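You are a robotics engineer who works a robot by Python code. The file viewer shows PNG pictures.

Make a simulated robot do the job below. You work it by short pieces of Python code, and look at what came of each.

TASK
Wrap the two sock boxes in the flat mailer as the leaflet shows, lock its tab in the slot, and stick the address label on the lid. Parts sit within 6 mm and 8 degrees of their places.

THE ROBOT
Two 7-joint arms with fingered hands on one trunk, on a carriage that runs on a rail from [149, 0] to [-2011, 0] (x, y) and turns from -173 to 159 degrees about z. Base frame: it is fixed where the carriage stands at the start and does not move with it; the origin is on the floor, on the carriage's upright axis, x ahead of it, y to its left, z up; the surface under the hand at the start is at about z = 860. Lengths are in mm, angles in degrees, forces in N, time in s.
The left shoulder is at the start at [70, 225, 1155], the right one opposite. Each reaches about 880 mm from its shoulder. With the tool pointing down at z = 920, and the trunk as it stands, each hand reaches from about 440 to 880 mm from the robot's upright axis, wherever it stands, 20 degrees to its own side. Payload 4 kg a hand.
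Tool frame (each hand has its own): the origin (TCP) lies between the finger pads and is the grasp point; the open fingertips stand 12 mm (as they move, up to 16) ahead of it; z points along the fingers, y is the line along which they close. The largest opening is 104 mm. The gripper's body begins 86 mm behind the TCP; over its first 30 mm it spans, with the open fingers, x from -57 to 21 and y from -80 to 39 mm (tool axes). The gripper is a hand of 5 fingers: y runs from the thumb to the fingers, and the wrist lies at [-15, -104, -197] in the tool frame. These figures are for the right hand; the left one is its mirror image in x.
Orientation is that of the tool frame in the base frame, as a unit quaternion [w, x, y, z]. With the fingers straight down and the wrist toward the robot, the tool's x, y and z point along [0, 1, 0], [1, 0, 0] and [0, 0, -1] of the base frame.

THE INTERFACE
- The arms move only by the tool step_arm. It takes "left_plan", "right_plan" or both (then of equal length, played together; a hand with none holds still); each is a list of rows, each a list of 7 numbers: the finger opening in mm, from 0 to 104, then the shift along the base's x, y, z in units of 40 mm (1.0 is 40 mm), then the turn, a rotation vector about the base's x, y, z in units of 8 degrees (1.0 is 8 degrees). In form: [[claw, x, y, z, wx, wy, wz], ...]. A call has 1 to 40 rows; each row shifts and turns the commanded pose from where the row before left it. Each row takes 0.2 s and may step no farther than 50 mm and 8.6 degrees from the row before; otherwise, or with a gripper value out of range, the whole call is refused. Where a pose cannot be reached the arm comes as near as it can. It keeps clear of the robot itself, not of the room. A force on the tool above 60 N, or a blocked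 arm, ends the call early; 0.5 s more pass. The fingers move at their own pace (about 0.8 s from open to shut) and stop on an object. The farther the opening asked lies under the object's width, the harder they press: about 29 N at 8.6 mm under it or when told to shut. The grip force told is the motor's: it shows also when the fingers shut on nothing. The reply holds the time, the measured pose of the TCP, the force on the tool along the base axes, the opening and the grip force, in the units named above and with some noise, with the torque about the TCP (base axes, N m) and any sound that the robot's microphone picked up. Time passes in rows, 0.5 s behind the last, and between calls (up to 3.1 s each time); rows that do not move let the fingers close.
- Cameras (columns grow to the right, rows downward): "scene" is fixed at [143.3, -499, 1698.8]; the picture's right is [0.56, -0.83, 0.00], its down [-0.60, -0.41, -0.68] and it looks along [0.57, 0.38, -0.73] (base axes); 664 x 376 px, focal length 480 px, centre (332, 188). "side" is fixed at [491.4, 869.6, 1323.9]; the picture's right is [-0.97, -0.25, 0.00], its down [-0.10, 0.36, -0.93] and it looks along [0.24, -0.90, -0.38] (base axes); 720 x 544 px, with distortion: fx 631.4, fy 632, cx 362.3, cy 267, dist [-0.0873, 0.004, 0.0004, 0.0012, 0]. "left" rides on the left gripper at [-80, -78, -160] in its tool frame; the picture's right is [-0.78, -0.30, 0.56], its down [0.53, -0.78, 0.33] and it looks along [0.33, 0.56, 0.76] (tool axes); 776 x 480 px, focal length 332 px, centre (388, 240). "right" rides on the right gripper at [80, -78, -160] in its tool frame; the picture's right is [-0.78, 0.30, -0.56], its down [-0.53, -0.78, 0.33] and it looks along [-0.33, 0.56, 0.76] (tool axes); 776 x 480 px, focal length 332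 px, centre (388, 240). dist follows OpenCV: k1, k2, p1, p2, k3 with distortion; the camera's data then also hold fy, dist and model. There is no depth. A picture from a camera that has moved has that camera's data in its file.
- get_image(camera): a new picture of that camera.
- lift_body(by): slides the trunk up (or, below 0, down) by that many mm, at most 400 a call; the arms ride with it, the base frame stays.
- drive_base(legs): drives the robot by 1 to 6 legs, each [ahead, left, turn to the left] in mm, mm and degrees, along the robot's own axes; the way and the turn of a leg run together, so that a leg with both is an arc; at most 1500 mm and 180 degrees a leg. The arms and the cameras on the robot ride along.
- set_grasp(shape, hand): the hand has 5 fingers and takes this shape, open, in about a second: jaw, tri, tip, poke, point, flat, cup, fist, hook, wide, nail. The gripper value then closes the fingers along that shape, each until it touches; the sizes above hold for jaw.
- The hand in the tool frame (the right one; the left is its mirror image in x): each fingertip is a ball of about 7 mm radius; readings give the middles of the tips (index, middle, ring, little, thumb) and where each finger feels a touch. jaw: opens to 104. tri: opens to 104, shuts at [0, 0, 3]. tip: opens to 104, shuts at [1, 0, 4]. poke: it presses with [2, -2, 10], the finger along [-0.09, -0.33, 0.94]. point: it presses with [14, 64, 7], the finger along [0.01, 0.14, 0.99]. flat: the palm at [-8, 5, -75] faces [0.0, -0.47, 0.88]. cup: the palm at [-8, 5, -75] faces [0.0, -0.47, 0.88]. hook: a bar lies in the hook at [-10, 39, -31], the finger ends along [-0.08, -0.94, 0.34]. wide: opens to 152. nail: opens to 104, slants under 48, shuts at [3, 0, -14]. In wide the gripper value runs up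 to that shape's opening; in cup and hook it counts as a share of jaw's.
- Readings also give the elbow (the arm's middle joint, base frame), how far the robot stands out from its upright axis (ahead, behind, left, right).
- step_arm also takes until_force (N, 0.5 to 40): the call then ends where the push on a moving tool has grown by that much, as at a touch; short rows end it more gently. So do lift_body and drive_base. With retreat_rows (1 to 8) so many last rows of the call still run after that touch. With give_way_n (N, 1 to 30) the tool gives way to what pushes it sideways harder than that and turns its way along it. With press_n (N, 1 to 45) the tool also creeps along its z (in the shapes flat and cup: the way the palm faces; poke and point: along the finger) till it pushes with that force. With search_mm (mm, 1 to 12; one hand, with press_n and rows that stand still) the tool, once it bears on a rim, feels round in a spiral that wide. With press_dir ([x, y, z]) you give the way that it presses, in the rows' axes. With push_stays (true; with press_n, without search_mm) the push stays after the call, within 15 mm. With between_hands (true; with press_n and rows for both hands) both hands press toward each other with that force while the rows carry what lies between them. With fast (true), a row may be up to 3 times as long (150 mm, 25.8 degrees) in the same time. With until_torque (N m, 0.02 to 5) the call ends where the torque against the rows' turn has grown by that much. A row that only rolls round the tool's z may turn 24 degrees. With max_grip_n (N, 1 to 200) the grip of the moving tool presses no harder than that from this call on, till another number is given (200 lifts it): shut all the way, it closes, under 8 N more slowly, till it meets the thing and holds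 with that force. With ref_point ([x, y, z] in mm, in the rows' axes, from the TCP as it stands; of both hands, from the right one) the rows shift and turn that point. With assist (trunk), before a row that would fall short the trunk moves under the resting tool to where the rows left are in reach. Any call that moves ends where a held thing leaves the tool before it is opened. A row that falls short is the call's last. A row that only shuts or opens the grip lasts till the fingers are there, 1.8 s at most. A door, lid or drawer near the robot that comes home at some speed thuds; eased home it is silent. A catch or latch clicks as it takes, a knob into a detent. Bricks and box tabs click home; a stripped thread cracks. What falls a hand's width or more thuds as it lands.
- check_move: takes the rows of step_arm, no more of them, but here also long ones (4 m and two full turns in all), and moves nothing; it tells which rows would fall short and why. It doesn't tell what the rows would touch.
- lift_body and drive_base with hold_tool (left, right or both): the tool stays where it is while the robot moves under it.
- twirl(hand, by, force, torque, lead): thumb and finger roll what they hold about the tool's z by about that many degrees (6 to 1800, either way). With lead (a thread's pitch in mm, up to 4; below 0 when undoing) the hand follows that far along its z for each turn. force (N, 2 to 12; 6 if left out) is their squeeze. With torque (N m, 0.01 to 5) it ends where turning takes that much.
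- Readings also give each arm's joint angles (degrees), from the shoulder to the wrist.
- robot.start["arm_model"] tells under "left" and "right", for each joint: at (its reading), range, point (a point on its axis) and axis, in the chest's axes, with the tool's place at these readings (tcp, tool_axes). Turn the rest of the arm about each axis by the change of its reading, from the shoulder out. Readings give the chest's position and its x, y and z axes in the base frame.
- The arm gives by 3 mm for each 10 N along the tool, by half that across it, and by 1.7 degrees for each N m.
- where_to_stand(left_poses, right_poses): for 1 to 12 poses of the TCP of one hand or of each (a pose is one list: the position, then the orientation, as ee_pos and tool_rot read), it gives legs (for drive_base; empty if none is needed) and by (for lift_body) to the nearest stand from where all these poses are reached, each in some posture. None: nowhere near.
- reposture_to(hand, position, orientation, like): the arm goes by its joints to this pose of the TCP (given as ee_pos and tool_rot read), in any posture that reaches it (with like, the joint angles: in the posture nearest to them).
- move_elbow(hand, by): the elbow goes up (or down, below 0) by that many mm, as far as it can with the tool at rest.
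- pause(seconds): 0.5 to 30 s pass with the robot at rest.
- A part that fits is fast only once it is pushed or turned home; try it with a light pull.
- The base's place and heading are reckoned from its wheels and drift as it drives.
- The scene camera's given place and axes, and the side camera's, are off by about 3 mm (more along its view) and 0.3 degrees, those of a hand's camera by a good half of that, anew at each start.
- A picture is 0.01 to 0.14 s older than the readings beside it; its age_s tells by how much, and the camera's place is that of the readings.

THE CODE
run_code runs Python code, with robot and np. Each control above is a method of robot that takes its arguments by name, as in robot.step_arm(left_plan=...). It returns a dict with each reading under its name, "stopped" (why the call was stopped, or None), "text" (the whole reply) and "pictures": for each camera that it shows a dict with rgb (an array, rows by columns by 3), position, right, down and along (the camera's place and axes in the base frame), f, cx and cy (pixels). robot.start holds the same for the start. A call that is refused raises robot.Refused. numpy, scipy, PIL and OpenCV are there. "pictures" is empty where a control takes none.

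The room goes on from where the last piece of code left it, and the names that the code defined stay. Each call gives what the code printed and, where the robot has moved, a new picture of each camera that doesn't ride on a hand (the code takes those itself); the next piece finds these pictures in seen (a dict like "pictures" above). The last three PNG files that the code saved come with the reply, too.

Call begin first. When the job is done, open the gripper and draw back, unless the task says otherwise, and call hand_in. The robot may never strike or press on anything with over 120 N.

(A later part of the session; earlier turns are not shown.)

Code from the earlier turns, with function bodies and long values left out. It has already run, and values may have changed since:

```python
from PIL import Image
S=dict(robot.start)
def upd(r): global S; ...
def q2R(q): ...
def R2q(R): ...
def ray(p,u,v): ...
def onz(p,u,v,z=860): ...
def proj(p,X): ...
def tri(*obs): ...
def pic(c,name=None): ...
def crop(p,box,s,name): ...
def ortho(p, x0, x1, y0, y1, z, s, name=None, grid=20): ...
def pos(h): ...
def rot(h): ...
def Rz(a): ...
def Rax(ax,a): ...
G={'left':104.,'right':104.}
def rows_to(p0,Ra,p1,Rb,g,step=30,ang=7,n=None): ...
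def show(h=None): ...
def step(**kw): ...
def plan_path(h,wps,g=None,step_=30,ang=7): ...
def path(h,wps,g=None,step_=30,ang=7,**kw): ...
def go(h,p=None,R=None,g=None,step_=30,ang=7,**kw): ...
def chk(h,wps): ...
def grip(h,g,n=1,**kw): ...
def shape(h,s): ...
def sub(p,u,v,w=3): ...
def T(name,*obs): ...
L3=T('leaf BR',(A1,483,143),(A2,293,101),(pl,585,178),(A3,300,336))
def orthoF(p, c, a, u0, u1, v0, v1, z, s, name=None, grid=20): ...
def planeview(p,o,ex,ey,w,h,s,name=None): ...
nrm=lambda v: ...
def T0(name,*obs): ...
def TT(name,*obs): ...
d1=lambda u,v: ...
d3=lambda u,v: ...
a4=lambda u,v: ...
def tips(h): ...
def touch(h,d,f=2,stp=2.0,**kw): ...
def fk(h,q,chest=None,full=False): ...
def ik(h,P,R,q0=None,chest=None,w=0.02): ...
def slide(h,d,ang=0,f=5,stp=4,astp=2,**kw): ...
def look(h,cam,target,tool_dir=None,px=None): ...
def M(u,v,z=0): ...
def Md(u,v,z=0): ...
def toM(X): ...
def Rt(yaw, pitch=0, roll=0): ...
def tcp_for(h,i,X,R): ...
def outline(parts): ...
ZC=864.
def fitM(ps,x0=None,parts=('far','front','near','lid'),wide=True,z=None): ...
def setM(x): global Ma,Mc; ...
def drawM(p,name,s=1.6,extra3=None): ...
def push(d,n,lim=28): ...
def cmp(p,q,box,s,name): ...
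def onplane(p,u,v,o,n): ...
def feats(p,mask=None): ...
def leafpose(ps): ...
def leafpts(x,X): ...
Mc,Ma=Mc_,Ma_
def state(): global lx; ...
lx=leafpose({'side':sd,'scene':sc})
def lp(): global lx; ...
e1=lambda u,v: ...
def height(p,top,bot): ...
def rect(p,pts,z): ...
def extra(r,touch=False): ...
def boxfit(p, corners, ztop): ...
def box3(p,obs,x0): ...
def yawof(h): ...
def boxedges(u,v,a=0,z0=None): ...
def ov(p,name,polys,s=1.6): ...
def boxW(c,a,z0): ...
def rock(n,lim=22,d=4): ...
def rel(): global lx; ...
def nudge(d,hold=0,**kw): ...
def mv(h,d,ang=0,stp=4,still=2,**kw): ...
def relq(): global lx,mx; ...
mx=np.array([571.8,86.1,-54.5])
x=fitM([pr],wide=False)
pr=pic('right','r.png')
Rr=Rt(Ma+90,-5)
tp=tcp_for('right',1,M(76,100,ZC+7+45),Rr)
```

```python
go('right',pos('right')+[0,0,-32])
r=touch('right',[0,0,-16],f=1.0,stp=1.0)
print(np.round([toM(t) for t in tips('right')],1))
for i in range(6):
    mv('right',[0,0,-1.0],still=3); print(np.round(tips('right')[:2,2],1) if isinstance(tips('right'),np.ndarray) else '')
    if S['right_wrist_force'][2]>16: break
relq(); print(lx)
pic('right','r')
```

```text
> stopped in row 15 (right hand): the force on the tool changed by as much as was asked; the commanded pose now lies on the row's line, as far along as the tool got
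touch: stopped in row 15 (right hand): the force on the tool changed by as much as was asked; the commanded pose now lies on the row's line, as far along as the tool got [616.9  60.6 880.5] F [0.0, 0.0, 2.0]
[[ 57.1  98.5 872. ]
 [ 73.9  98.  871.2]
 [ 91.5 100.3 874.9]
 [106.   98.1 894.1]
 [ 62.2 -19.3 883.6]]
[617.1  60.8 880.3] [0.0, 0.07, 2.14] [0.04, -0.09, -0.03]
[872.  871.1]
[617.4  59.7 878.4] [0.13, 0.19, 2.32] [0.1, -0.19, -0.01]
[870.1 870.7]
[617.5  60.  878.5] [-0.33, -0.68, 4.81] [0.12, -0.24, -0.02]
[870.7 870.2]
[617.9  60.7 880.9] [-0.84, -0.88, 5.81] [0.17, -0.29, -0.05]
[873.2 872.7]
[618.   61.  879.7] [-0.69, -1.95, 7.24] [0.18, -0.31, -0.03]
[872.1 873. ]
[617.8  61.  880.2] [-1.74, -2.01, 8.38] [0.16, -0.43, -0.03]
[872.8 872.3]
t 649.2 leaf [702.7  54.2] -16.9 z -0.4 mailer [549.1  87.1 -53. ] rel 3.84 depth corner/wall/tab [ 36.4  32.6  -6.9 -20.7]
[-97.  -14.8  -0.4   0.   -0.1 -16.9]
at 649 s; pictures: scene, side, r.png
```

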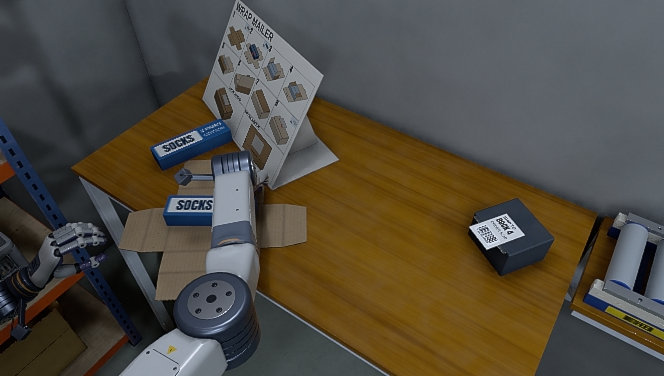

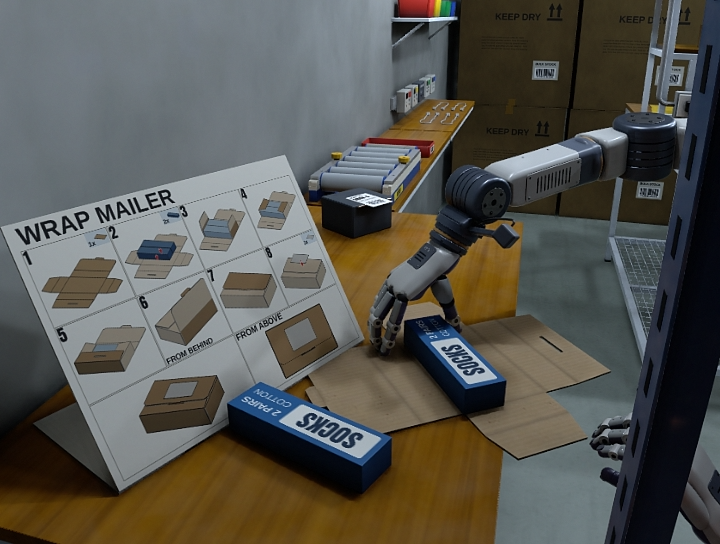

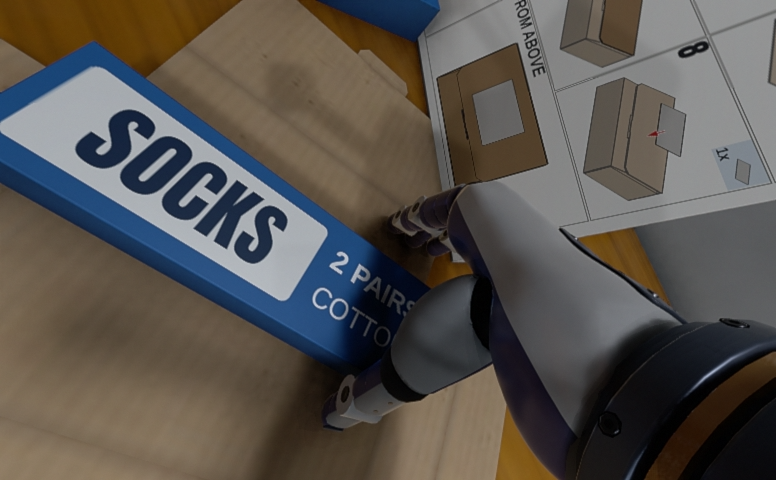

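```python
print(np.round([toM(t) for t in tips('left')],1), toM(pos('left')))
zl=rot('left')[:,2]; print(zl)
d=np.array([zl[0],zl[1],0]); d/=np.linalg.norm(d)
tgt=pos('left')+d*62; tgt[2]=863.5
print(toM(tgt))
go('left',tgt,step_=8)
print(np.round([toM(t) for t in tips('left')],1), toM(pos('left')))
pic('left','l')
```

```text
[[-224.8  -47.5  889.6]
 [-233.4  -32.9  889.7]
 [-244.6  -20.9  890.1]
 [-261.3  -12.5  896.8]
 [-239.8  -49.9  836.8]] [-236.8  -48.   864.4]
[ 0.9 -0.4 -0.2]
[-182.5  -18.1  863.5]
[[-170.5  -17.1  887.3]
 [-179.1   -2.4  887.4]
 [-190.3    9.6  887.9]
 [-207.    18.   894.5]
 [-185.6  -19.4  834.5]] [-182.5  -17.5  862.1]
at 652 s; pictures: scene, side, l.png
```

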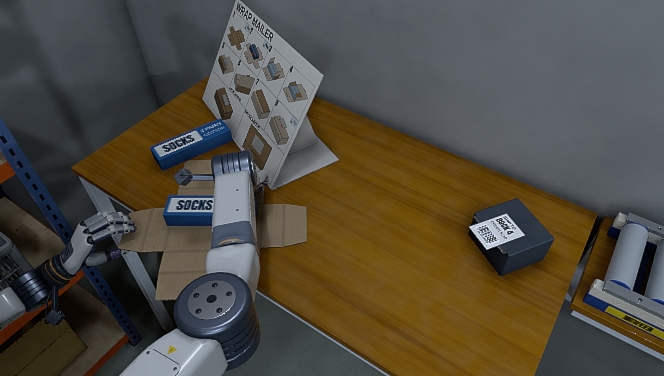

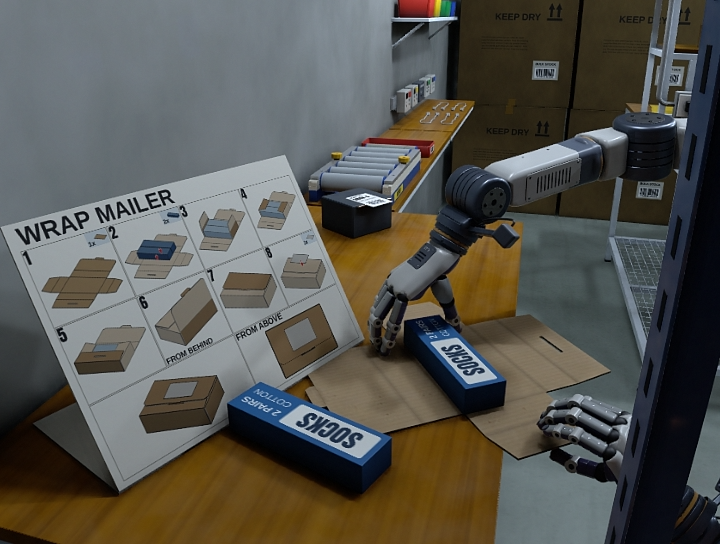

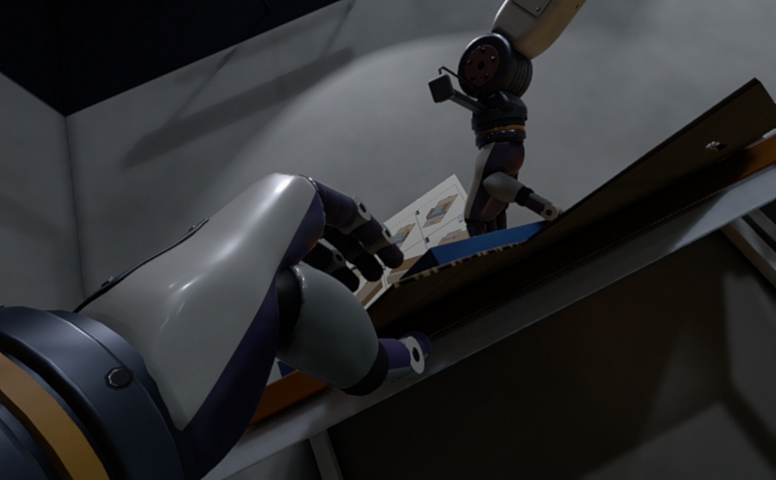

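```python
grip('left',0,2,max_grip_n=25); show()
mv('right',[0,0,-4.0],still=3)
import io,contextlib
def lq():
    global lx
    with contextlib.redirect_stdout(io.StringIO()): lx=leafpose({'side':pic('side'),'scene':pic('scene')})
    return lx
def clampPt(): return leafpts(lx,[L3+np.array([8.0,80,0])])[0][:2]
def pull(dist,calls,dirn=None,right=True):
    a=np.radians(-5.65+lx[5]); d=-np.array([np.cos(a),np.sin(a),0]) if dirn is None else np.array(dirn,float)
    for c in range(calls):
        row=list(map(float,d*dist/calls/40/40))
        kw=dict(left_plan=[[G['left']]+row+[0,0,0]]*40)
        if right: kw['right_plan']=[[G['right']]+row+[0,0,0]]*40
        r=upd(robot.step_arm(**kw))
        if r['stopped']: print('STOP',r['stopped']); break
        lq()
        print(S['time_s'],'L',pos('left'),S['left_wrist_force'],'R',pos('right'),S['right_wrist_force'],'leaf',np.round(clampPt(),1),np.round(lx[2:],2))
    return r
lq(); print(clampPt(),lx)
r=pull(5,6)
relq()
```

```text
left pos [425.3 222.9 861.8] F [0.3, -1.3, 1.1] T [0.08, -0.17, -0.05] gap 0.0 gf 24.9 J [-13.1, 23.6, -3.1, 101.4, -9.3, 32.0, 34.5]
right pos [617.5  60.5 879.6] F [-2.8, -0.9, 6.9] T [0.19, -0.35, -0.01] gap 98.6 gf 0.1 J [85.5, 0.6, -97.0, 43.7, 87.2, -49.3, 8.7]
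[618.1  61.5 879.5] [-2.71, -2.98, 12.77] [0.34, -0.64, -0.05]
[733.7 128.6] [-96.8 -14.6  -0.4   0.1  -0.1 -16.8]
663.7 L [424.5 223.6 864.1] [2.6, -0.7, 0.4] R [618.   61.3 879.6] [-3.5, -2.7, 11.9] leaf [734.  129.2] [ -0.5   0.1  -0.1 -16.9]
672.1 L [424.2 223.3 864. ] [1.0, -1.7, 2.5] R [617.9  60.7 877.5] [-1.7, -2.2, 12.1] leaf [734.2 129.5] [ -0.5   0.   -0.1 -16.9]
680.5 L [424.5 223.9 864.2] [0.7, 0.2, 1.2] R [618.2  61.2 877.7] [-1.3, -1.1, 12.3] leaf [734.3 129.7] [ -0.6   0.1  -0.1 -16.9]
688.6 L [424.2 223.5 864. ] [1.0, -1.2, 1.1] R [618.   61.2 877.5] [-1.9, -1.1, 12.1] leaf [734.5 129.8] [ -0.7   0.1  -0.1 -16.9]
697.1 L [424.8 223.5 862.6] [2.8, 1.5, 3.6] R [619.9  61.8 877.9] [-1.9, -1.5, 13.5] leaf [734.4 129.8] [ -0.6   0.   -0.1 -16.9]
705.8 L [425.1 223.1 863.2] [0.8, 0.5, 1.1] R [619.7  61.8 877.7] [0.0, -0.2, 11.2] leaf [734.5 129.9] [ -0.7   0.1  -0.1 -16.9]
t 705.8 leaf [703.6  55.7] -16.87 z -0.6 mailer [550.5  87.5 -52.4] rel 3.28 depth corner/wall/tab [ 36.1  32.2  -6.5 -21.7]
at 706 s; pictures: scene, side
```

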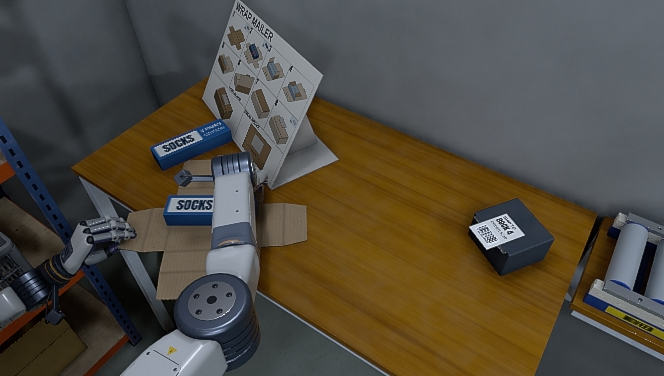

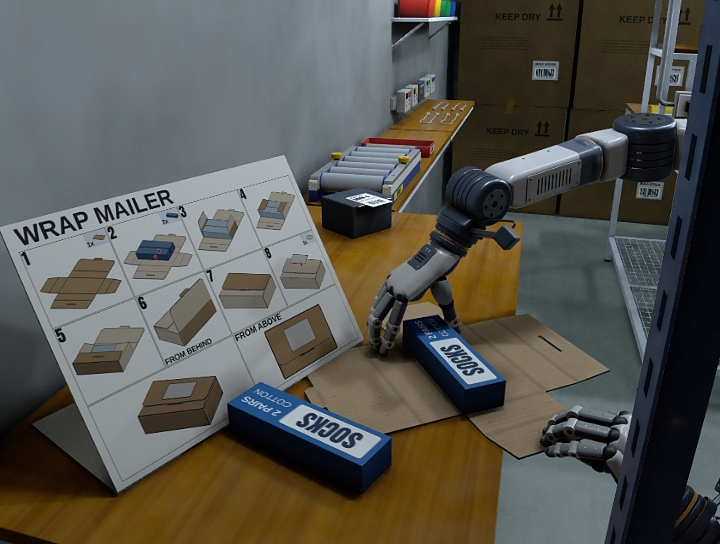

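```python
def pull(dist,calls,dirn=None,right=True,per=2):
    a=np.radians(-5.65+lx[5]); d=-np.array([np.cos(a),np.sin(a),0]) if dirn is None else np.array(dirn,float)
    for c in range(calls):
        row=list(map(float,d*dist/calls/per/40))
        def rows(h): return ([[G[h]]+row+[0,0,0]]+[[G[h],0,0,0,0,0,0]]*(40//per-1))*per
        kw=dict(left_plan=rows('left'))
        if right: kw['right_plan']=rows('right')
        r=upd(robot.step_arm(**kw))
        if r['stopped']: print('STOP',r['stopped']); break
        lq()
        print(S['time_s'],'L',pos('left'),S.get('left_mean force'),'R',pos('right'),S.get('right_mean force'),'leaf',np.round(clampPt(),1),np.round(lx[2:],2))
    return r
r=pull(6,6)
print(r['text'][:1500])
relq()
```

```text
713.9 L [424.7 223.4 863.1] [0.9, -1.36, 1.73] R [619.4  62.2 877.7] [0.48, -0.58, 11.67] leaf [734.3 130. ] [ -0.6   0.1  -0.1 -16.9]
722.0 L [424.6 225.4 863.6] [3.04, -0.02, 1.7] R [617.7  63.1 879.4] [0.98, -0.33, 11.7] leaf [734.  130.1] [ -0.6   0.1  -0.1 -17. ]
730.1 L [424.2 223.1 863.3] [5.05, -0.38, 1.55] R [617.   62.3 878.1] [0.7, -0.54, 11.85] leaf [733.5 130.4] [ -0.5   0.1  -0.1 -16.9]
738.2 L [422.7 224.  863.4] [3.79, -0.45, 1.52] R [617.2  62.2 879.3] [2.63, -0.04, 12.05] leaf [732.8 130.4] [ -0.5   0.   -0.1 -17. ]
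746.3 L [421.1 224.  863.7] [3.55, -1.42, 1.52] R [615.7  62.4 878.5] [1.29, -0.47, 11.98] leaf [732.1 130.6] [ -0.6   0.   -0.1 -17. ]
754.4 L [420.8 225.5 863.2] [3.81, -0.47, 1.25] R [614.1  63.5 878.5] [1.58, -0.72, 12.13] leaf [731.4 130.7] [ -0.5   0.   -0.1 -17. ]
time_s: 754.4
left_ee_pos: [420.8, 225.5, 863.2]
left_tool_rot: [0.519, 0.662, 0.424, 0.335]
left_wrist_force: [3.9, 0.4, 0.6]
left_mean force: [3.81, -0.47, 1.25]
left_wrist_torque: [0.08, -0.15, 0.04]
left_finger_gap: 0.0
left_finger_force: 25.1
left_shape: jaw
left_fingertips: [[-7.6, 6.1, 3.2], [10.6, 5.3, 4.4], [27.3, 6.2, -1.3], [42.0, 2.3, -12.1], [-1.4, -7.1, 2.6]]
left_touch: [[-8.0, 0.6, 4.1], [11.3, 2.1, 5.0], [28.2, 1.6, 0.5], -, [-1.4, -2.2, 0.9]]
left_joint angles: [-14.0, 23.8, -2.6, 102.1, -9.1, 32.2, 34.4]
left_elbow: [-84.6, 360.9, 848.8]
right_ee_pos: [614.1, 63.5, 878.5]
right_tool_rot: [-0.012, 0.449, 0.893, -0.026]
right_wrist_force: [1.5, -1.7, 12.2]
right_mean force: [1.58, -0.72, 12.13]
right_wrist_torque: [0.37, -0.68, -0.11]
right_finger_gap: 103.9
right_finger_force: 0.2
right_shape: jaw
right_fingertips: [[5.8, 59.3, 3.4], [-10.4, 58.4, 4.1], [-28.6, 60.7, 0.3], [-43.0, 56.9, -18.6], [0.7, -58.5, 1.3]]
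right_touch: [-, [-9.3, 62.2, 12.0], -, -, -]
right_joint angles: [85.6, 1.5, -97.4, 46.4, 85.5, -48.2, 11.5]
right_elbow: [309.7, -214.8, 1123.2]
left joints allow a turn about the tool's z of: [200.0, -60.0]
right joints allow a turn about the tool's z of: [60.0, -30.0]
trunk travel left (down, up): [-650.0, 290.0]
robot x, y, heading: [-97.0, -0.2, 0.3]
stands out: [794.0, 2133.0, 427.0, 288.0]
chest position: [-99.0, -0.6, 1155.0]
chest axes: [[1.0, 0.0023, 0.0013], [-0.0023, 1.0, 0.0004], [-0.0013, -0.0004, 1.0]]
stops so far: 1
t 754.4 leaf [700.3  56.7] -16.96 z -0.5 mailer [545.7  89.4 -52.7] rel 3.53 depth corner/wall/tab [ 34.9  31.1  -8.  -22.5]
at 754 s; pictures: scene, side
```

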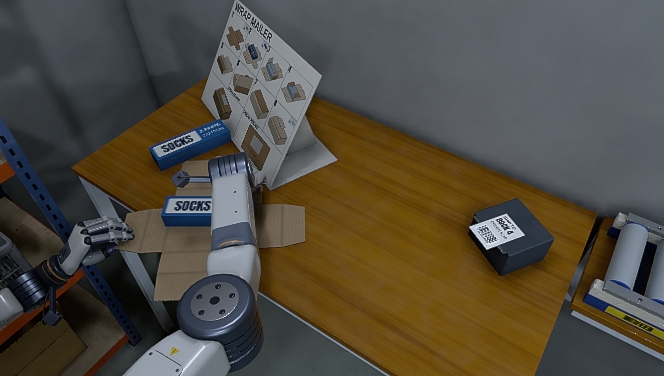

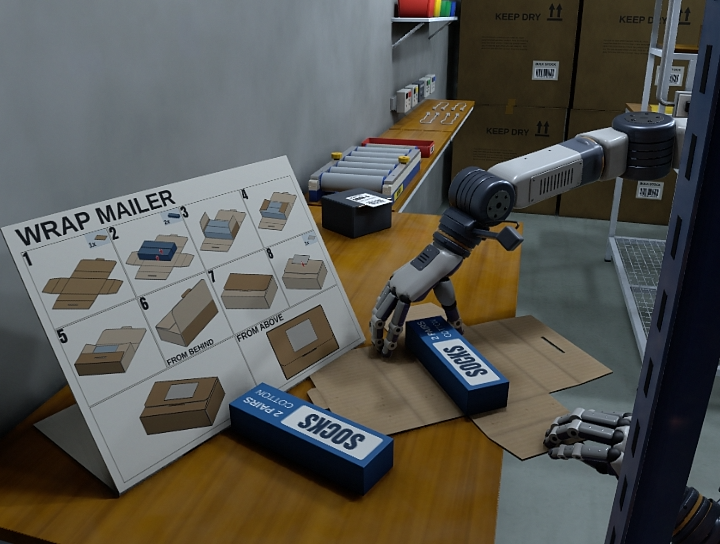

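```python
go('right',pos('right')+[0,0,25],step_=8)
go('right',pos('right')+[-10,0,90])
relq(); setM(mx)
shape('right','poke')
print(S['right_fingertips'])
Rr=Rt(-5,19)
tp=M(0,221,ZC+70)-Rr@np.array([2,-2,10.]); print(tp)
print(chk('right',[(tp+[-30,0,40],Rr),(tp,Rr)]))
```

```text
pos err [-3.  -1.3 -7.4]
t 757.1 leaf [699.2  57.6] -17.17 z -0.4 mailer [544.1  90.7 -53.2] rel 3.79 depth corner/wall/tab [ 34.9  31.2  -8.3 -22.2]
[[1.7, 4.0, 3.9], [-9.1, -2.8, -45.3], [-25.8, -7.3, -49.6], [-39.3, -9.4, -55.4], [9.7, 1.4, -38.5]]
[719.6 221.2 944.1]
right hand would fall short: row 2, 3, 4 (row 2: the arm would meet the robot's body; short by 8.0 mm and 2.0 degrees; no clear posture reaches the last pose from here; with assist the robot looks for a place from which the rows are in reach)
right fingertips at the last pose, as now bent (base frame): [[725.0, 222.0, 941.0], [701.0, 213.0, 985.0], [694.0, 198.0, 989.0], [690.0, 184.0, 993.0], [709.0, 232.0, 981.0]]
None
at 759 s; pictures: scene, side
```

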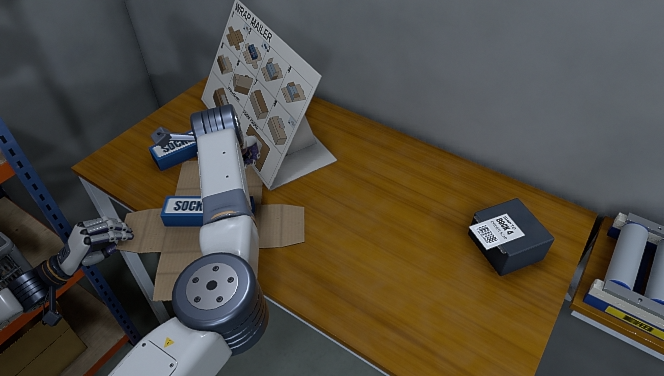

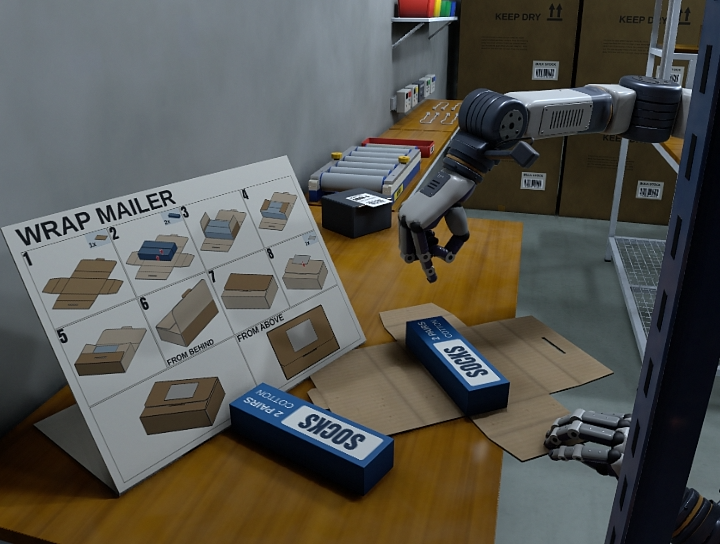

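```python
for yw,pt in [(15,25),(25,25),(35,25),(25,35),(15,35)]:
    Rr=Rt(yw,pt); tp=M(0,221,ZC)-Rr@np.array([2,-2,10.])
    print(yw,pt); chk('right',[(tp+[-30,0,110],Rr),(tp+[0,0,60],Rr),(tp,Rr)])
```

```text
15 25
right hand would fall short: row 2, 3, 4 (row 2: joint 2 at its end (1 is at the shoulder); short by 30.0 mm and 6.0 degrees; no clear posture reaches the last pose from here; with assist the robot looks for a place from which the rows are in reach)
right fingertips at the last pose, as now bent (base frame): [[724.0, 224.0, 872.0], [700.0, 206.0, 913.0], [699.0, 189.0, 916.0], [699.0, 174.0, 920.0], [701.0, 226.0, 910.0]]
25 25
right hand would fall short: row 2, 3, 4 (row 2: the arm would meet the robot's body; short by 20.0 mm and 4.0 degrees; no clear posture reaches the last pose from here; with assist the robot looks for a place from which the rows are in reach)
right fingertips at the last pose, as now bent (base frame): [[723.0, 224.0, 872.0], [703.0, 203.0, 913.0], [705.0, 186.0, 916.0], [707.0, 171.0, 920.0], [701.0, 222.0, 910.0]]
35 25
right hand would fall short: row 2, 3, 4 (row 2: joint 2 at its end (1 is at the shoulder); short by 20.0 mm and 3.0 degrees; no clear posture reaches the last pose from here; with assist the robot looks for a place from which the rows are in reach)
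right fingertips at the last pose, as now bent (base frame): [[723.0, 224.0, 872.0], [707.0, 200.0, 913.0], [712.0, 183.0, 916.0], [717.0, 170.0, 920.0], [701.0, 219.0, 910.0]]
25 35
right hand would fall short: row 4, 5 (row 4: the arm would meet the robot's body; short by 44.0 mm and 0.0 degrees; no clear posture reaches the last pose from here; with assist the robot looks for a place from which the rows are in reach)
right fingertips at the last pose, as now bent (base frame): [[722.0, 223.0, 872.0], [696.0, 199.0, 908.0], [697.0, 182.0, 910.0], [699.0, 167.0, 913.0], [694.0, 219.0, 906.0]]
15 35
right hand would fall short: row 3, 4, 5 (row 3: the arm would meet the robot's body; short by 6.0 mm and 2.0 degrees; no clear posture reaches the last pose from here; with assist the robot looks for a place from which the rows are in reach)
right fingertips at the last pose, as now bent (base frame): [[722.0, 223.0, 872.0], [692.0, 204.0, 908.0], [690.0, 187.0, 910.0], [690.0, 172.0, 913.0], [694.0, 224.0, 906.0]]
at 759 s; pictures: scene, side
```

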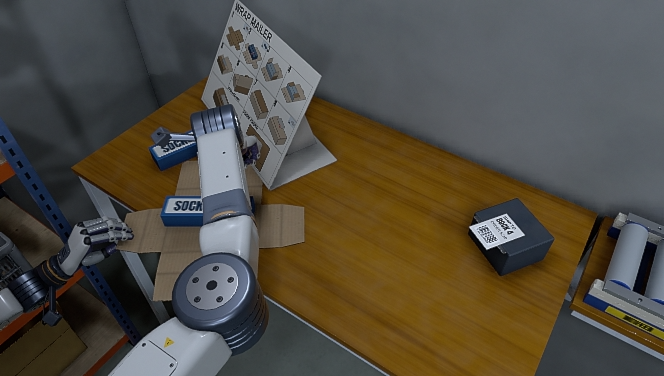

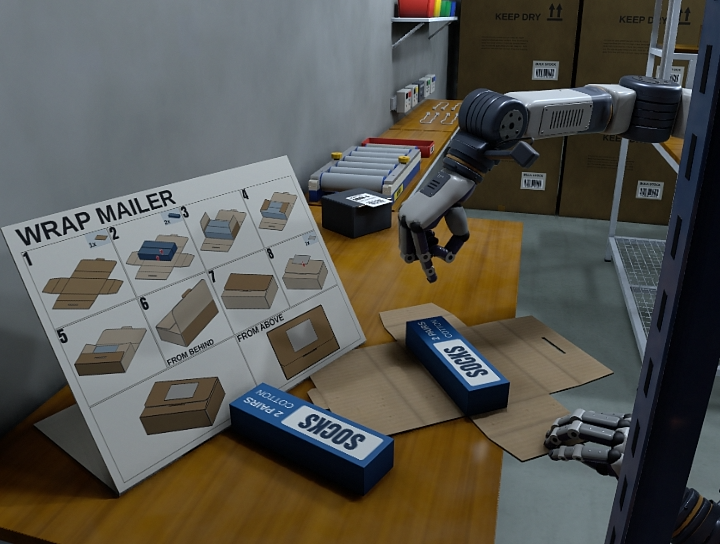

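```python
grip('left',36,3)
r=upd(robot.drive_base(legs=[[40,0,0],[0,0,20]],hold_tool='both')); extra(r); show(); print(S['robot x, y, heading'],S['stands out'],S['left_elbow'],S['right_elbow'])
for yw,pt in [(15,25),(25,25),(5,25)]:
    Rr=Rt(yw,pt); tp=M(0,221,ZC)-Rr@np.array([2,-2,10.])
    print(yw,pt); chk('right',[(tp+[-30,0,110],Rr),(tp+[0,0,60],Rr),(tp,Rr),(tp+[-40,15,0],Rr)])
```

```text
left pos [419.6 222.9 862.9] F [-0.1, 0.0, -0.2] T [-0.01, 0.03, 0.01] gap 37.5 gf 0.0 J [0.7, 21.9, -25.1, 97.2, -14.7, 30.8, 38.5]
right pos [600.9  60.2 984.6] F [0.5, 0.2, -0.4] T [0.01, -0.01, 0.0] gap 0.0 gf 0.1 J [101.3, 41.2, -100.3, 90.7, 79.5, -60.3, 37.5]
[-56.1, 4.4, 19.6] [694.0, 2085.0, 859.0, 507.0] [-89.8, 353.4, 836.2] [401.0, -294.1, 1206.3]
15 25
every row is in reach
right fingertips at the last pose, as now bent (base frame): [[681.0, 238.0, 872.0], [659.0, 220.0, 915.0], [657.0, 203.0, 922.0], [657.0, 191.0, 927.0], [658.0, 236.0, 910.0]]
25 25
every row is in reach
right fingertips at the last pose, as now bent (base frame): [[681.0, 238.0, 872.0], [662.0, 216.0, 915.0], [663.0, 199.0, 922.0], [665.0, 187.0, 927.0], [659.0, 231.0, 910.0]]
5 25
every row is in reach
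right fingertips at the last pose, as now bent (base frame): [[681.0, 238.0, 872.0], [656.0, 224.0, 915.0], [651.0, 208.0, 922.0], [649.0, 196.0, 927.0], [658.0, 240.0, 910.0]]
at 765 s; pictures: scene, side
```

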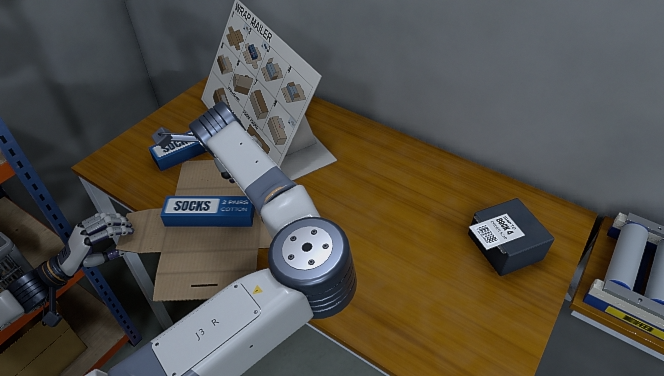

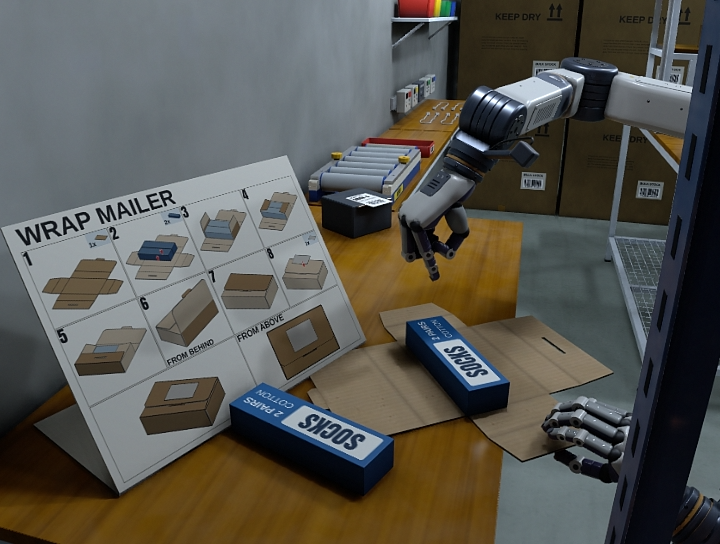

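```python
Rr=Rt(8,25); tp=M(-5,221,ZC)-Rr@np.array([2,-2,10.])
path('right',[(tp+[-40,0,110],Rr),(tp+[-10,0,40],Rr)])
show('right'); pr=pic('right')
print(fitM([pr],x0=mx,wide=False),mx)
drawM(pr,'r',1.6)
```

```text
right pos [707.7 224.9 914.3] F [0.3, -0.3, 0.5] T [-0.02, 0.01, -0.03] gap 0.0 gf 0.0 J [87.1, 8.2, -105.9, 59.4, 29.6, -58.8, 92.0]
[541.6  94.5 -53.6] [544.1  90.7 -53.2]
at 768 s; pictures: scene, side, r.png
```

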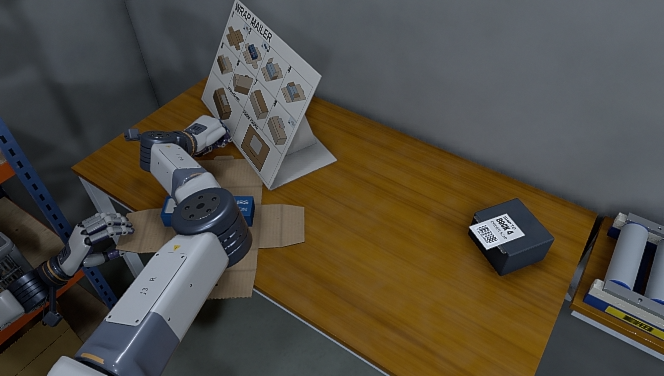

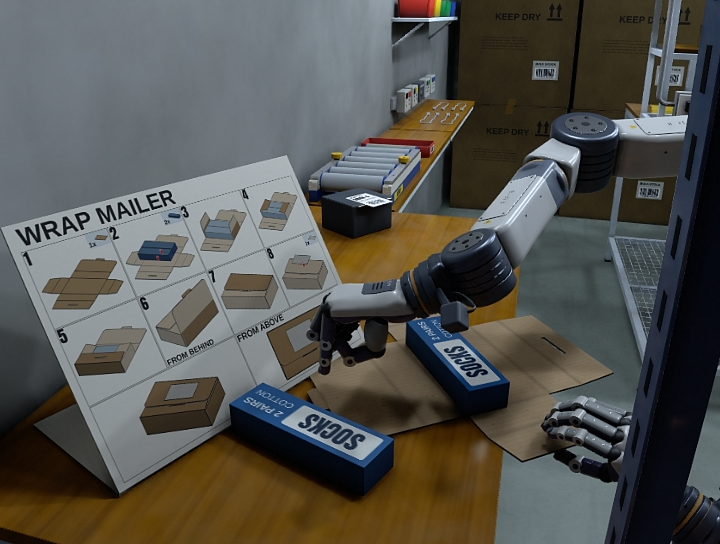

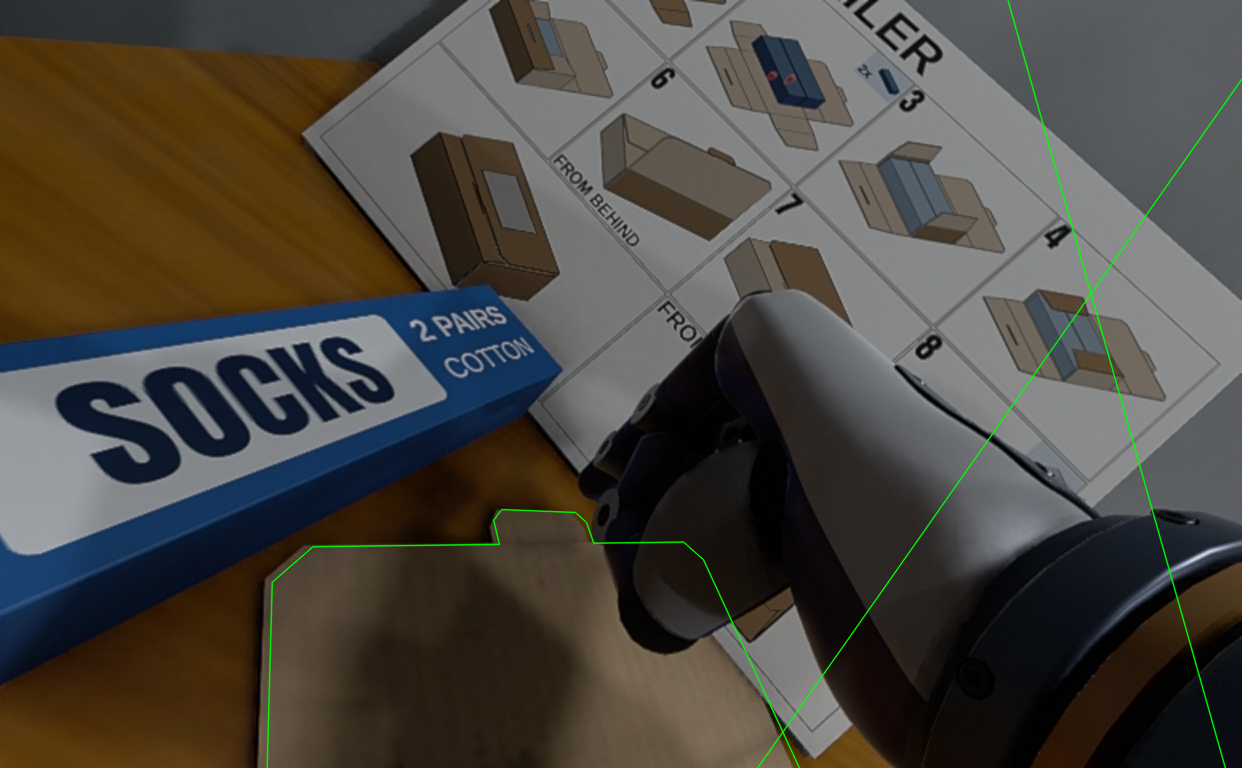

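```python
tp=tcp_for('right',0,M(-3,220.5,ZC+7+9),Rr)
go('right',tp,step_=10)
pr=pic('right'); print(toM(tips('right')[0]))
touch('right',[0,0,-14],f=1.2,stp=1)
print(toM(tips('right')[0]),S['right_touch'])
pr=pic('right'); sd=pic('side'); lq(); print(lx)
im=ov(pr,'r',[[M(-30,214.5),M(30,214.5)],[M(-30,230),M(30,230)],[tips('right')[0],tips('right')[0]-[0,0,7]]],s=4)
Image.open('r.png').crop((1000,1000,1900,1500)).save('r.png')
crop(sd,(270,330,400,430),7,'d')
```

```text
[ -3.6 218.7 878.8]
   > stopped in row 12 (right hand): the force on the tool changed by as much as was asked; the commanded pose now lies on the row's line, as far along as the tool got
touch: stopped in row 12 (right hand): the force on the tool changed by as much as was asked; the commanded pose now lies on the row's line, as far along as the tool got [716.1 222.  872.7] F [-0.6, 0.4, -0.3]
[ -2.7 219.6 870. ] [[2.0, -2.5, 9.3], None, None, None, None]
[-100.6  -11.6   -0.3    0.    -0.1  -17.1]
at 772 s; pictures: scene, side, r.png, d.png
```

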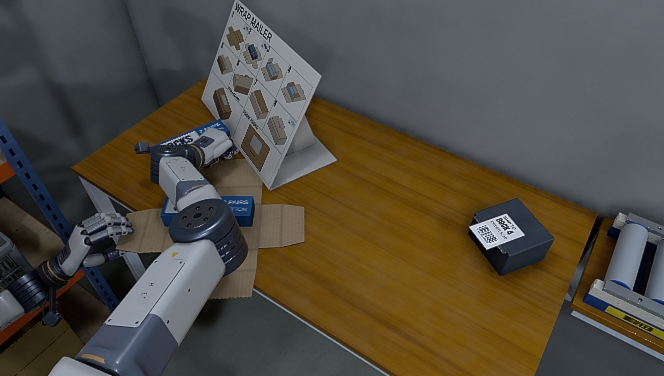

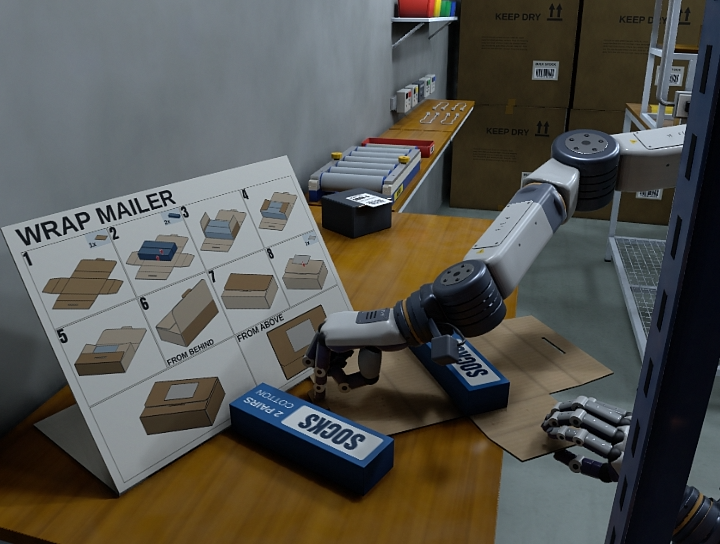

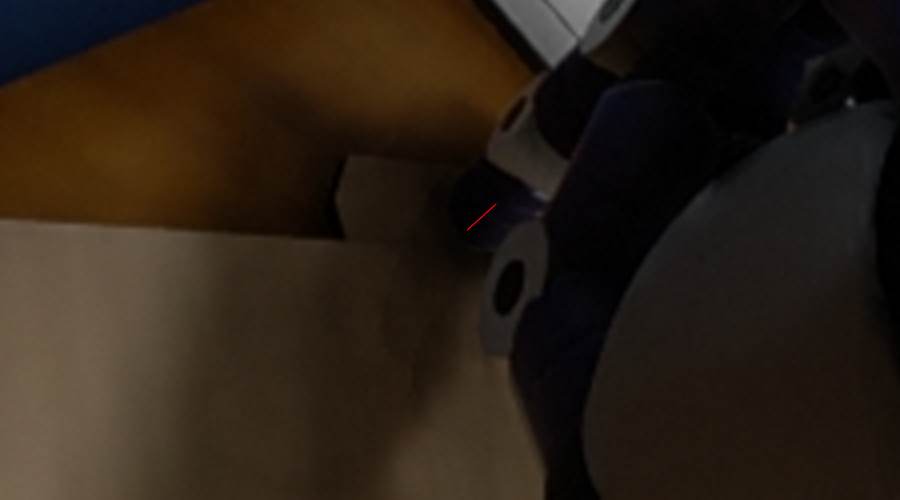

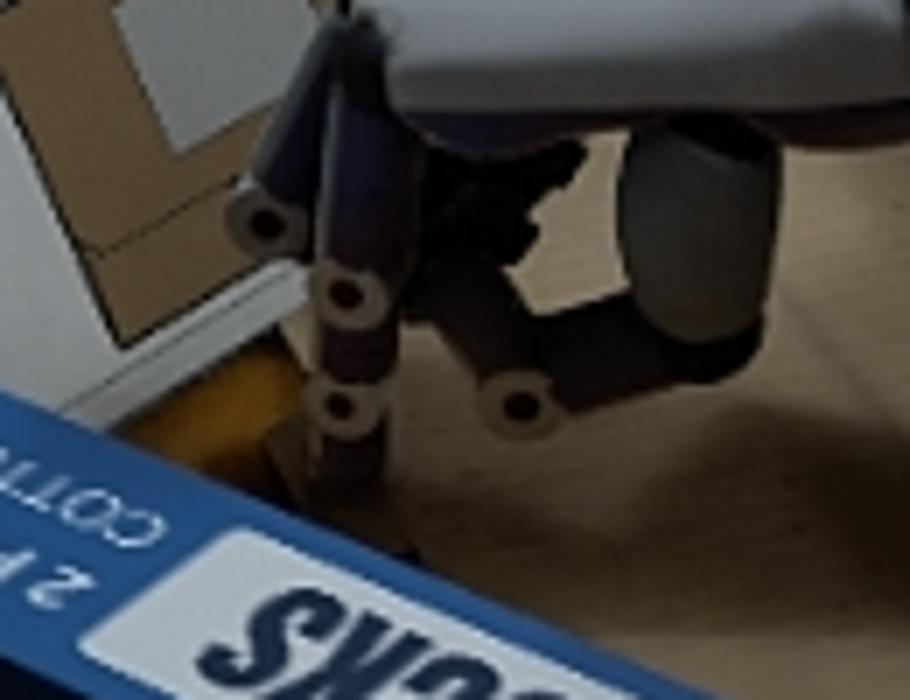

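```python
mv('right',[0,0,3],still=1); mv('right',M(0,2.5)-M(0,0),still=1); mv('right',[0,0,-3],still=1)
grip('left',0,2); 
for i in range(8):
    mv('right',[0,0,-2],still=3); lq(); print(toM(tips('right')[0]),S['right_touch'][0],lx)
    if S['right_mean force'][2]>17: break
r=pull(4,4)
relq()
pr=pic('right'); crop(pr,(250,250,475,375),4,'r')
```

```text
[716.1 221.7 876. ] [0.14, 0.11, 0.28] [-0.02, 0.0, 0.0]
[718.4 221.3 874.3] [0.14, 0.11, 0.28] [-0.01, 0.02, 0.02]
[716.9 222.2 872.7] [0.14, 0.11, 0.28] [0.01, 0.0, -0.02]
[717.9 222.3 871.7] [-0.95, -0.08, 3.29] [0.0, -0.01, 0.03]
[ -1.6 221.4 869.5] [3.7, 1.1, 9.7] [-100.   -11.9   -0.5    0.    -0.1  -17.2]
[717.6 222.4 871.4] [0.18, 0.13, 4.27] [0.0, -0.03, 0.0]
[ -1.8 219.8 868.5] [2.3, 0.0, 9.7] [-100.   -11.9   -0.4    0.    -0.1  -17.2]
[718.3 222.3 871.5] [-0.23, 0.51, 7.57] [0.05, -0.04, -0.02]
[ -1.3 220.4 868.7] [1.8, 1.3, 9.6] [-100.3  -11.8   -0.3    0.    -0.1  -17.2]
[719.  222.1 872. ] [-0.06, -0.19, 9.5] [0.04, -0.02, 0.01]
[ -1.7 221.1 869.3] [2.4, -1.5, 7.1] [-100.2  -12.1   -0.4    0.    -0.1  -17.2]
[718.4 222.7 871.4] [-2.15, -0.75, 11.14] [0.02, -0.05, 0.0]
[ -2.4 221.3 869.3] [1.7, 1.9, 8.8] [-100.5  -11.8   -0.3   -0.    -0.2  -17.2]
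[718.4 222.3 870.7] [-1.56, -0.71, 14.05] [0.03, -0.03, 0.0]
[ -2.8 220.1 868.3] [2.4, 0.2, 7.6] [-100.6  -11.7   -0.3    0.    -0.2  -17.2]
[718.2 222.6 871.1] [-1.7, -0.53, 16.71] [0.04, -0.06, 0.01]
[ -2.5 221.2 869.3] [1.7, 0.2, 9.1] [-100.4  -11.9   -0.4   -0.    -0.3  -17.2]
[717.9 222.2 870.7] [-2.12, -0.47, 19.87] [0.06, -0.13, 0.02]
[ -2.3 220.7 868.9] [1.7, 2.7, 9.8] [-100.6  -11.8   -0.4    0.    -0.2  -17.2]
795.4 L [419.  223.2 865.2] [4.42, -0.5, 1.19] R [718.2 222.9 870.4] [0.51, 0.52, 19.87] leaf [730.  131.4] [ -0.4   0.   -0.1 -17.2]
803.5 L [418.5 222.9 864.6] [4.78, -0.78, 1.9] R [716.9 223.1 869.9] [2.28, 0.48, 19.58] leaf [729.9 131.3] [ -0.5   0.   -0.2 -17.2]
812.0 L [417.3 223.8 863.9] [6.87, -1.16, 2.39] R [715.7 223.6 871.2] [2.84, 0.86, 19.94] leaf [728.9 131.4] [ -0.3   0.1  -0.1 -17.3]
820.1 L [417.  223.3 864.2] [6.83, -1.53, 2.16] R [713.1 224.9 869.9] [-2.77, -0.73, 19.06] leaf [728.7 131.1] [ -0.6   0.   -0.2 -17.4]
t 820.1 leaf [697.1  57.3] -17.39 z -0.6 mailer [543.9  90.1 -52.8] rel 3.18 depth corner/wall/tab [ 35.5  31.6  -6.9 -22.3]
at 820 s; pictures: scene, side, r.png
```

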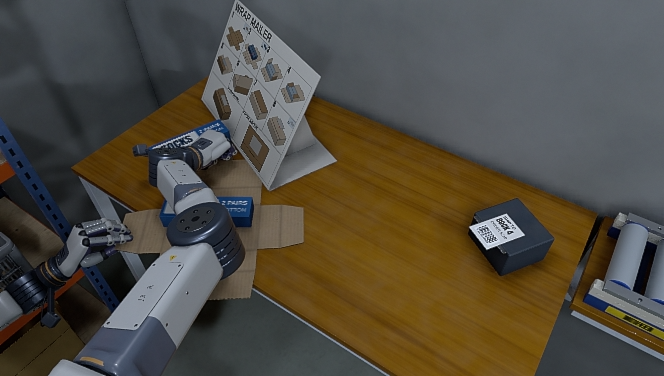

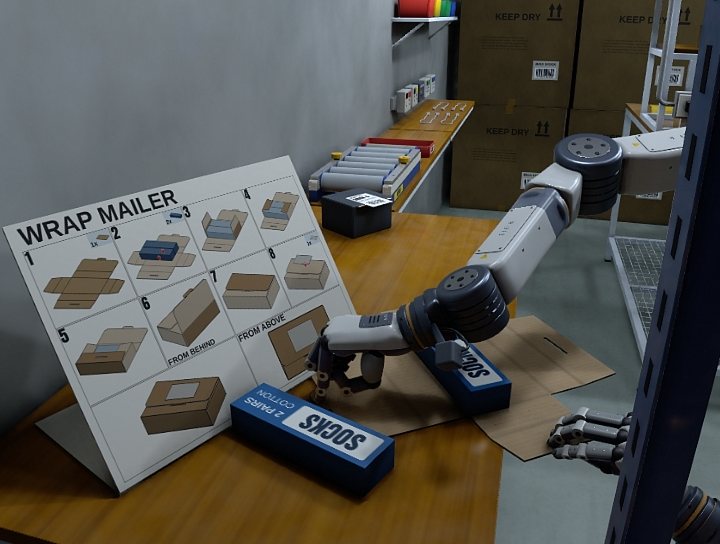

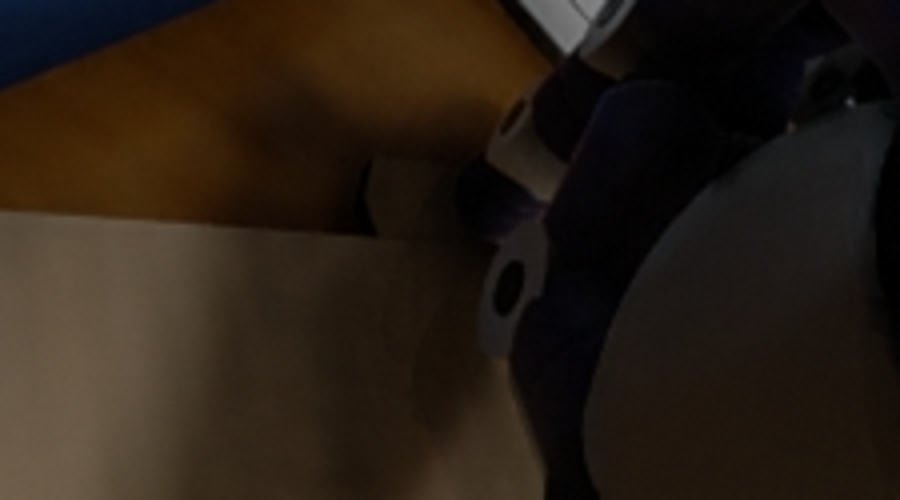

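```python
go('right',pos('right')+[0,0,30],step_=8)
go('right',pos('right')+[-70,-20,90])
path('right',[(np.array([590,-20,1010.]),Rt(30,0))])
relq(); setM(mx); print(toM(pos('left')))
u3=M(1,0)-M(0,0)
for dz,du in [(10,1),(10,3),(10,6),(10,6)]:
    mv('left',u3*du+[0,0,dz],stp=2,still=3); lq(); print(lx)
pic('side','d')
```

```text
pos err [  0.   -1.5 -13.3]
t 825.0 leaf [696.3  57.5] -17.47 z -0.5 mailer [540.   91.5 -53.4] rel 3.65 depth corner/wall/tab [ 33.3  29.5  -9.8 -24. ]
[-181.4  -20.6  864.3]
[416.6 223.7 874. ] [0.44, -0.28, -0.61] [0.03, -0.08, 0.01]
[-103.6  -11.3   -0.4    0.1   -0.1  -17.5]
[418.  222.8 883.2] [-0.16, 0.23, -1.16] [0.01, -0.04, -0.02]
[-102.3  -12.3   -0.5    0.1   -0.1  -17.3]
[421.9 217.9 892.5] [-0.7, 0.5, -0.97] [0.04, 0.01, 0.0]
[-99.5 -14.6  -0.4   0.1  -0.1 -16.8]
[425.8 211.8 904.3] [-0.86, 0.39, -1.82] [0.06, 0.02, -0.04]
[-95.8 -17.5   0.4   0.1   0.1 -16.4]
at 833 s; pictures: scene, side, d.png
```

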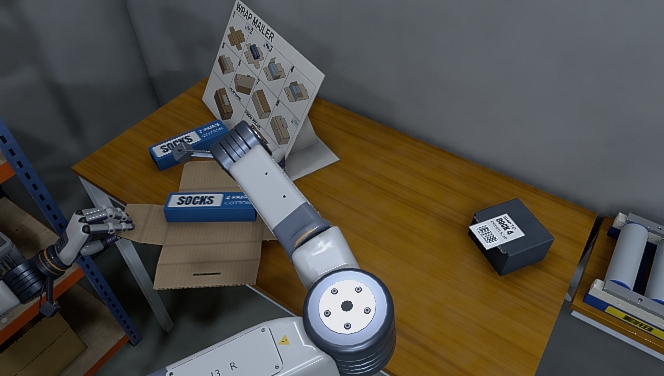

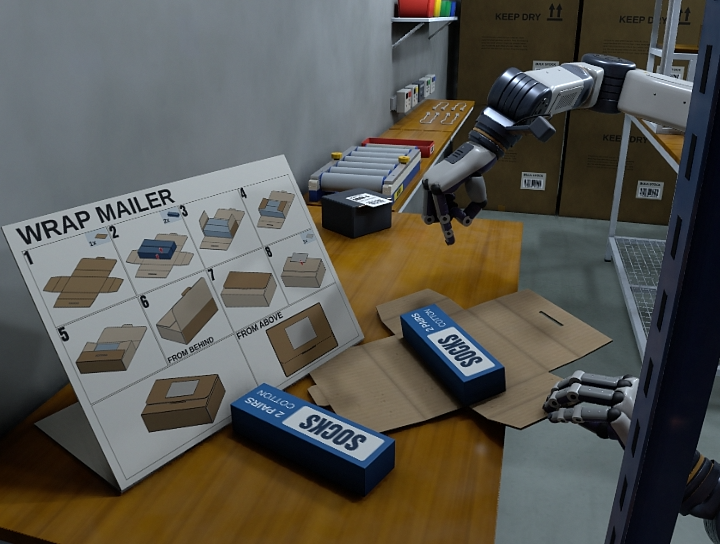

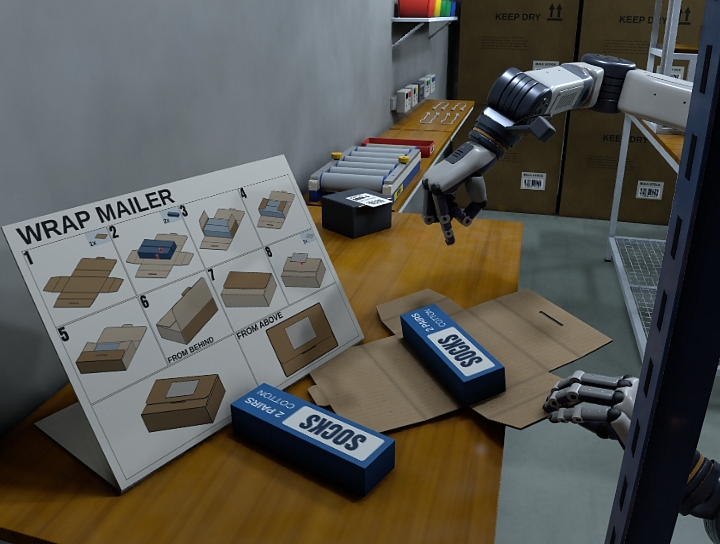

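```python
import time
mv('left',-u3*16+[0,0,-40],stp=2,still=3)
relq()
def tow(T,per=15,row=(-0.002,0.001,0)):
    t0=S['time_s']; w0=time.time(); c=0; fs=[]
    while S['time_s']-t0<T:
        rows=[]
        for i in range(40):
            rows.append([G['left'],*row,0,0,0] if c%per==0 else [G['left'],0,0,0,0,0,0]); c+=1
        r=upd(robot.step_arm(left_plan=rows))
        if r['stopped']: print('STOP',r['stopped']); break
        fs.append(S['left_wrist_force'])
    print('wall',round(time.time()-w0),'sim',S['time_s']-t0,pos('left'),np.round(np.mean(fs,0),2),toM(pos('left')))
tow(120)
relq()
```

```text
[417.  225.1 864.5] [2.58, -0.79, 2.55] [-0.02, -0.13, -0.02]
t 837.9 leaf [696.7  56.8] -17.61 z -0.5 mailer [540.5  91.4 -53.6] rel 3.77 depth corner/wall/tab [ 33.5  29.7  -9.7 -23.7]
wall 162 sim 121.60000000000002 [412.8 225.8 864.3] [ 1.7 -0.1  2.4] [-183.7  -21.9  864.3]
t 959.5 leaf [694.2  57.9] -17.81 z -0.6 mailer [537.6  91.7 -53.4] rel 3.29 depth corner/wall/tab [ 32.5  28.7 -10.1 -25.2]
at 960 s; pictures: scene, side
```

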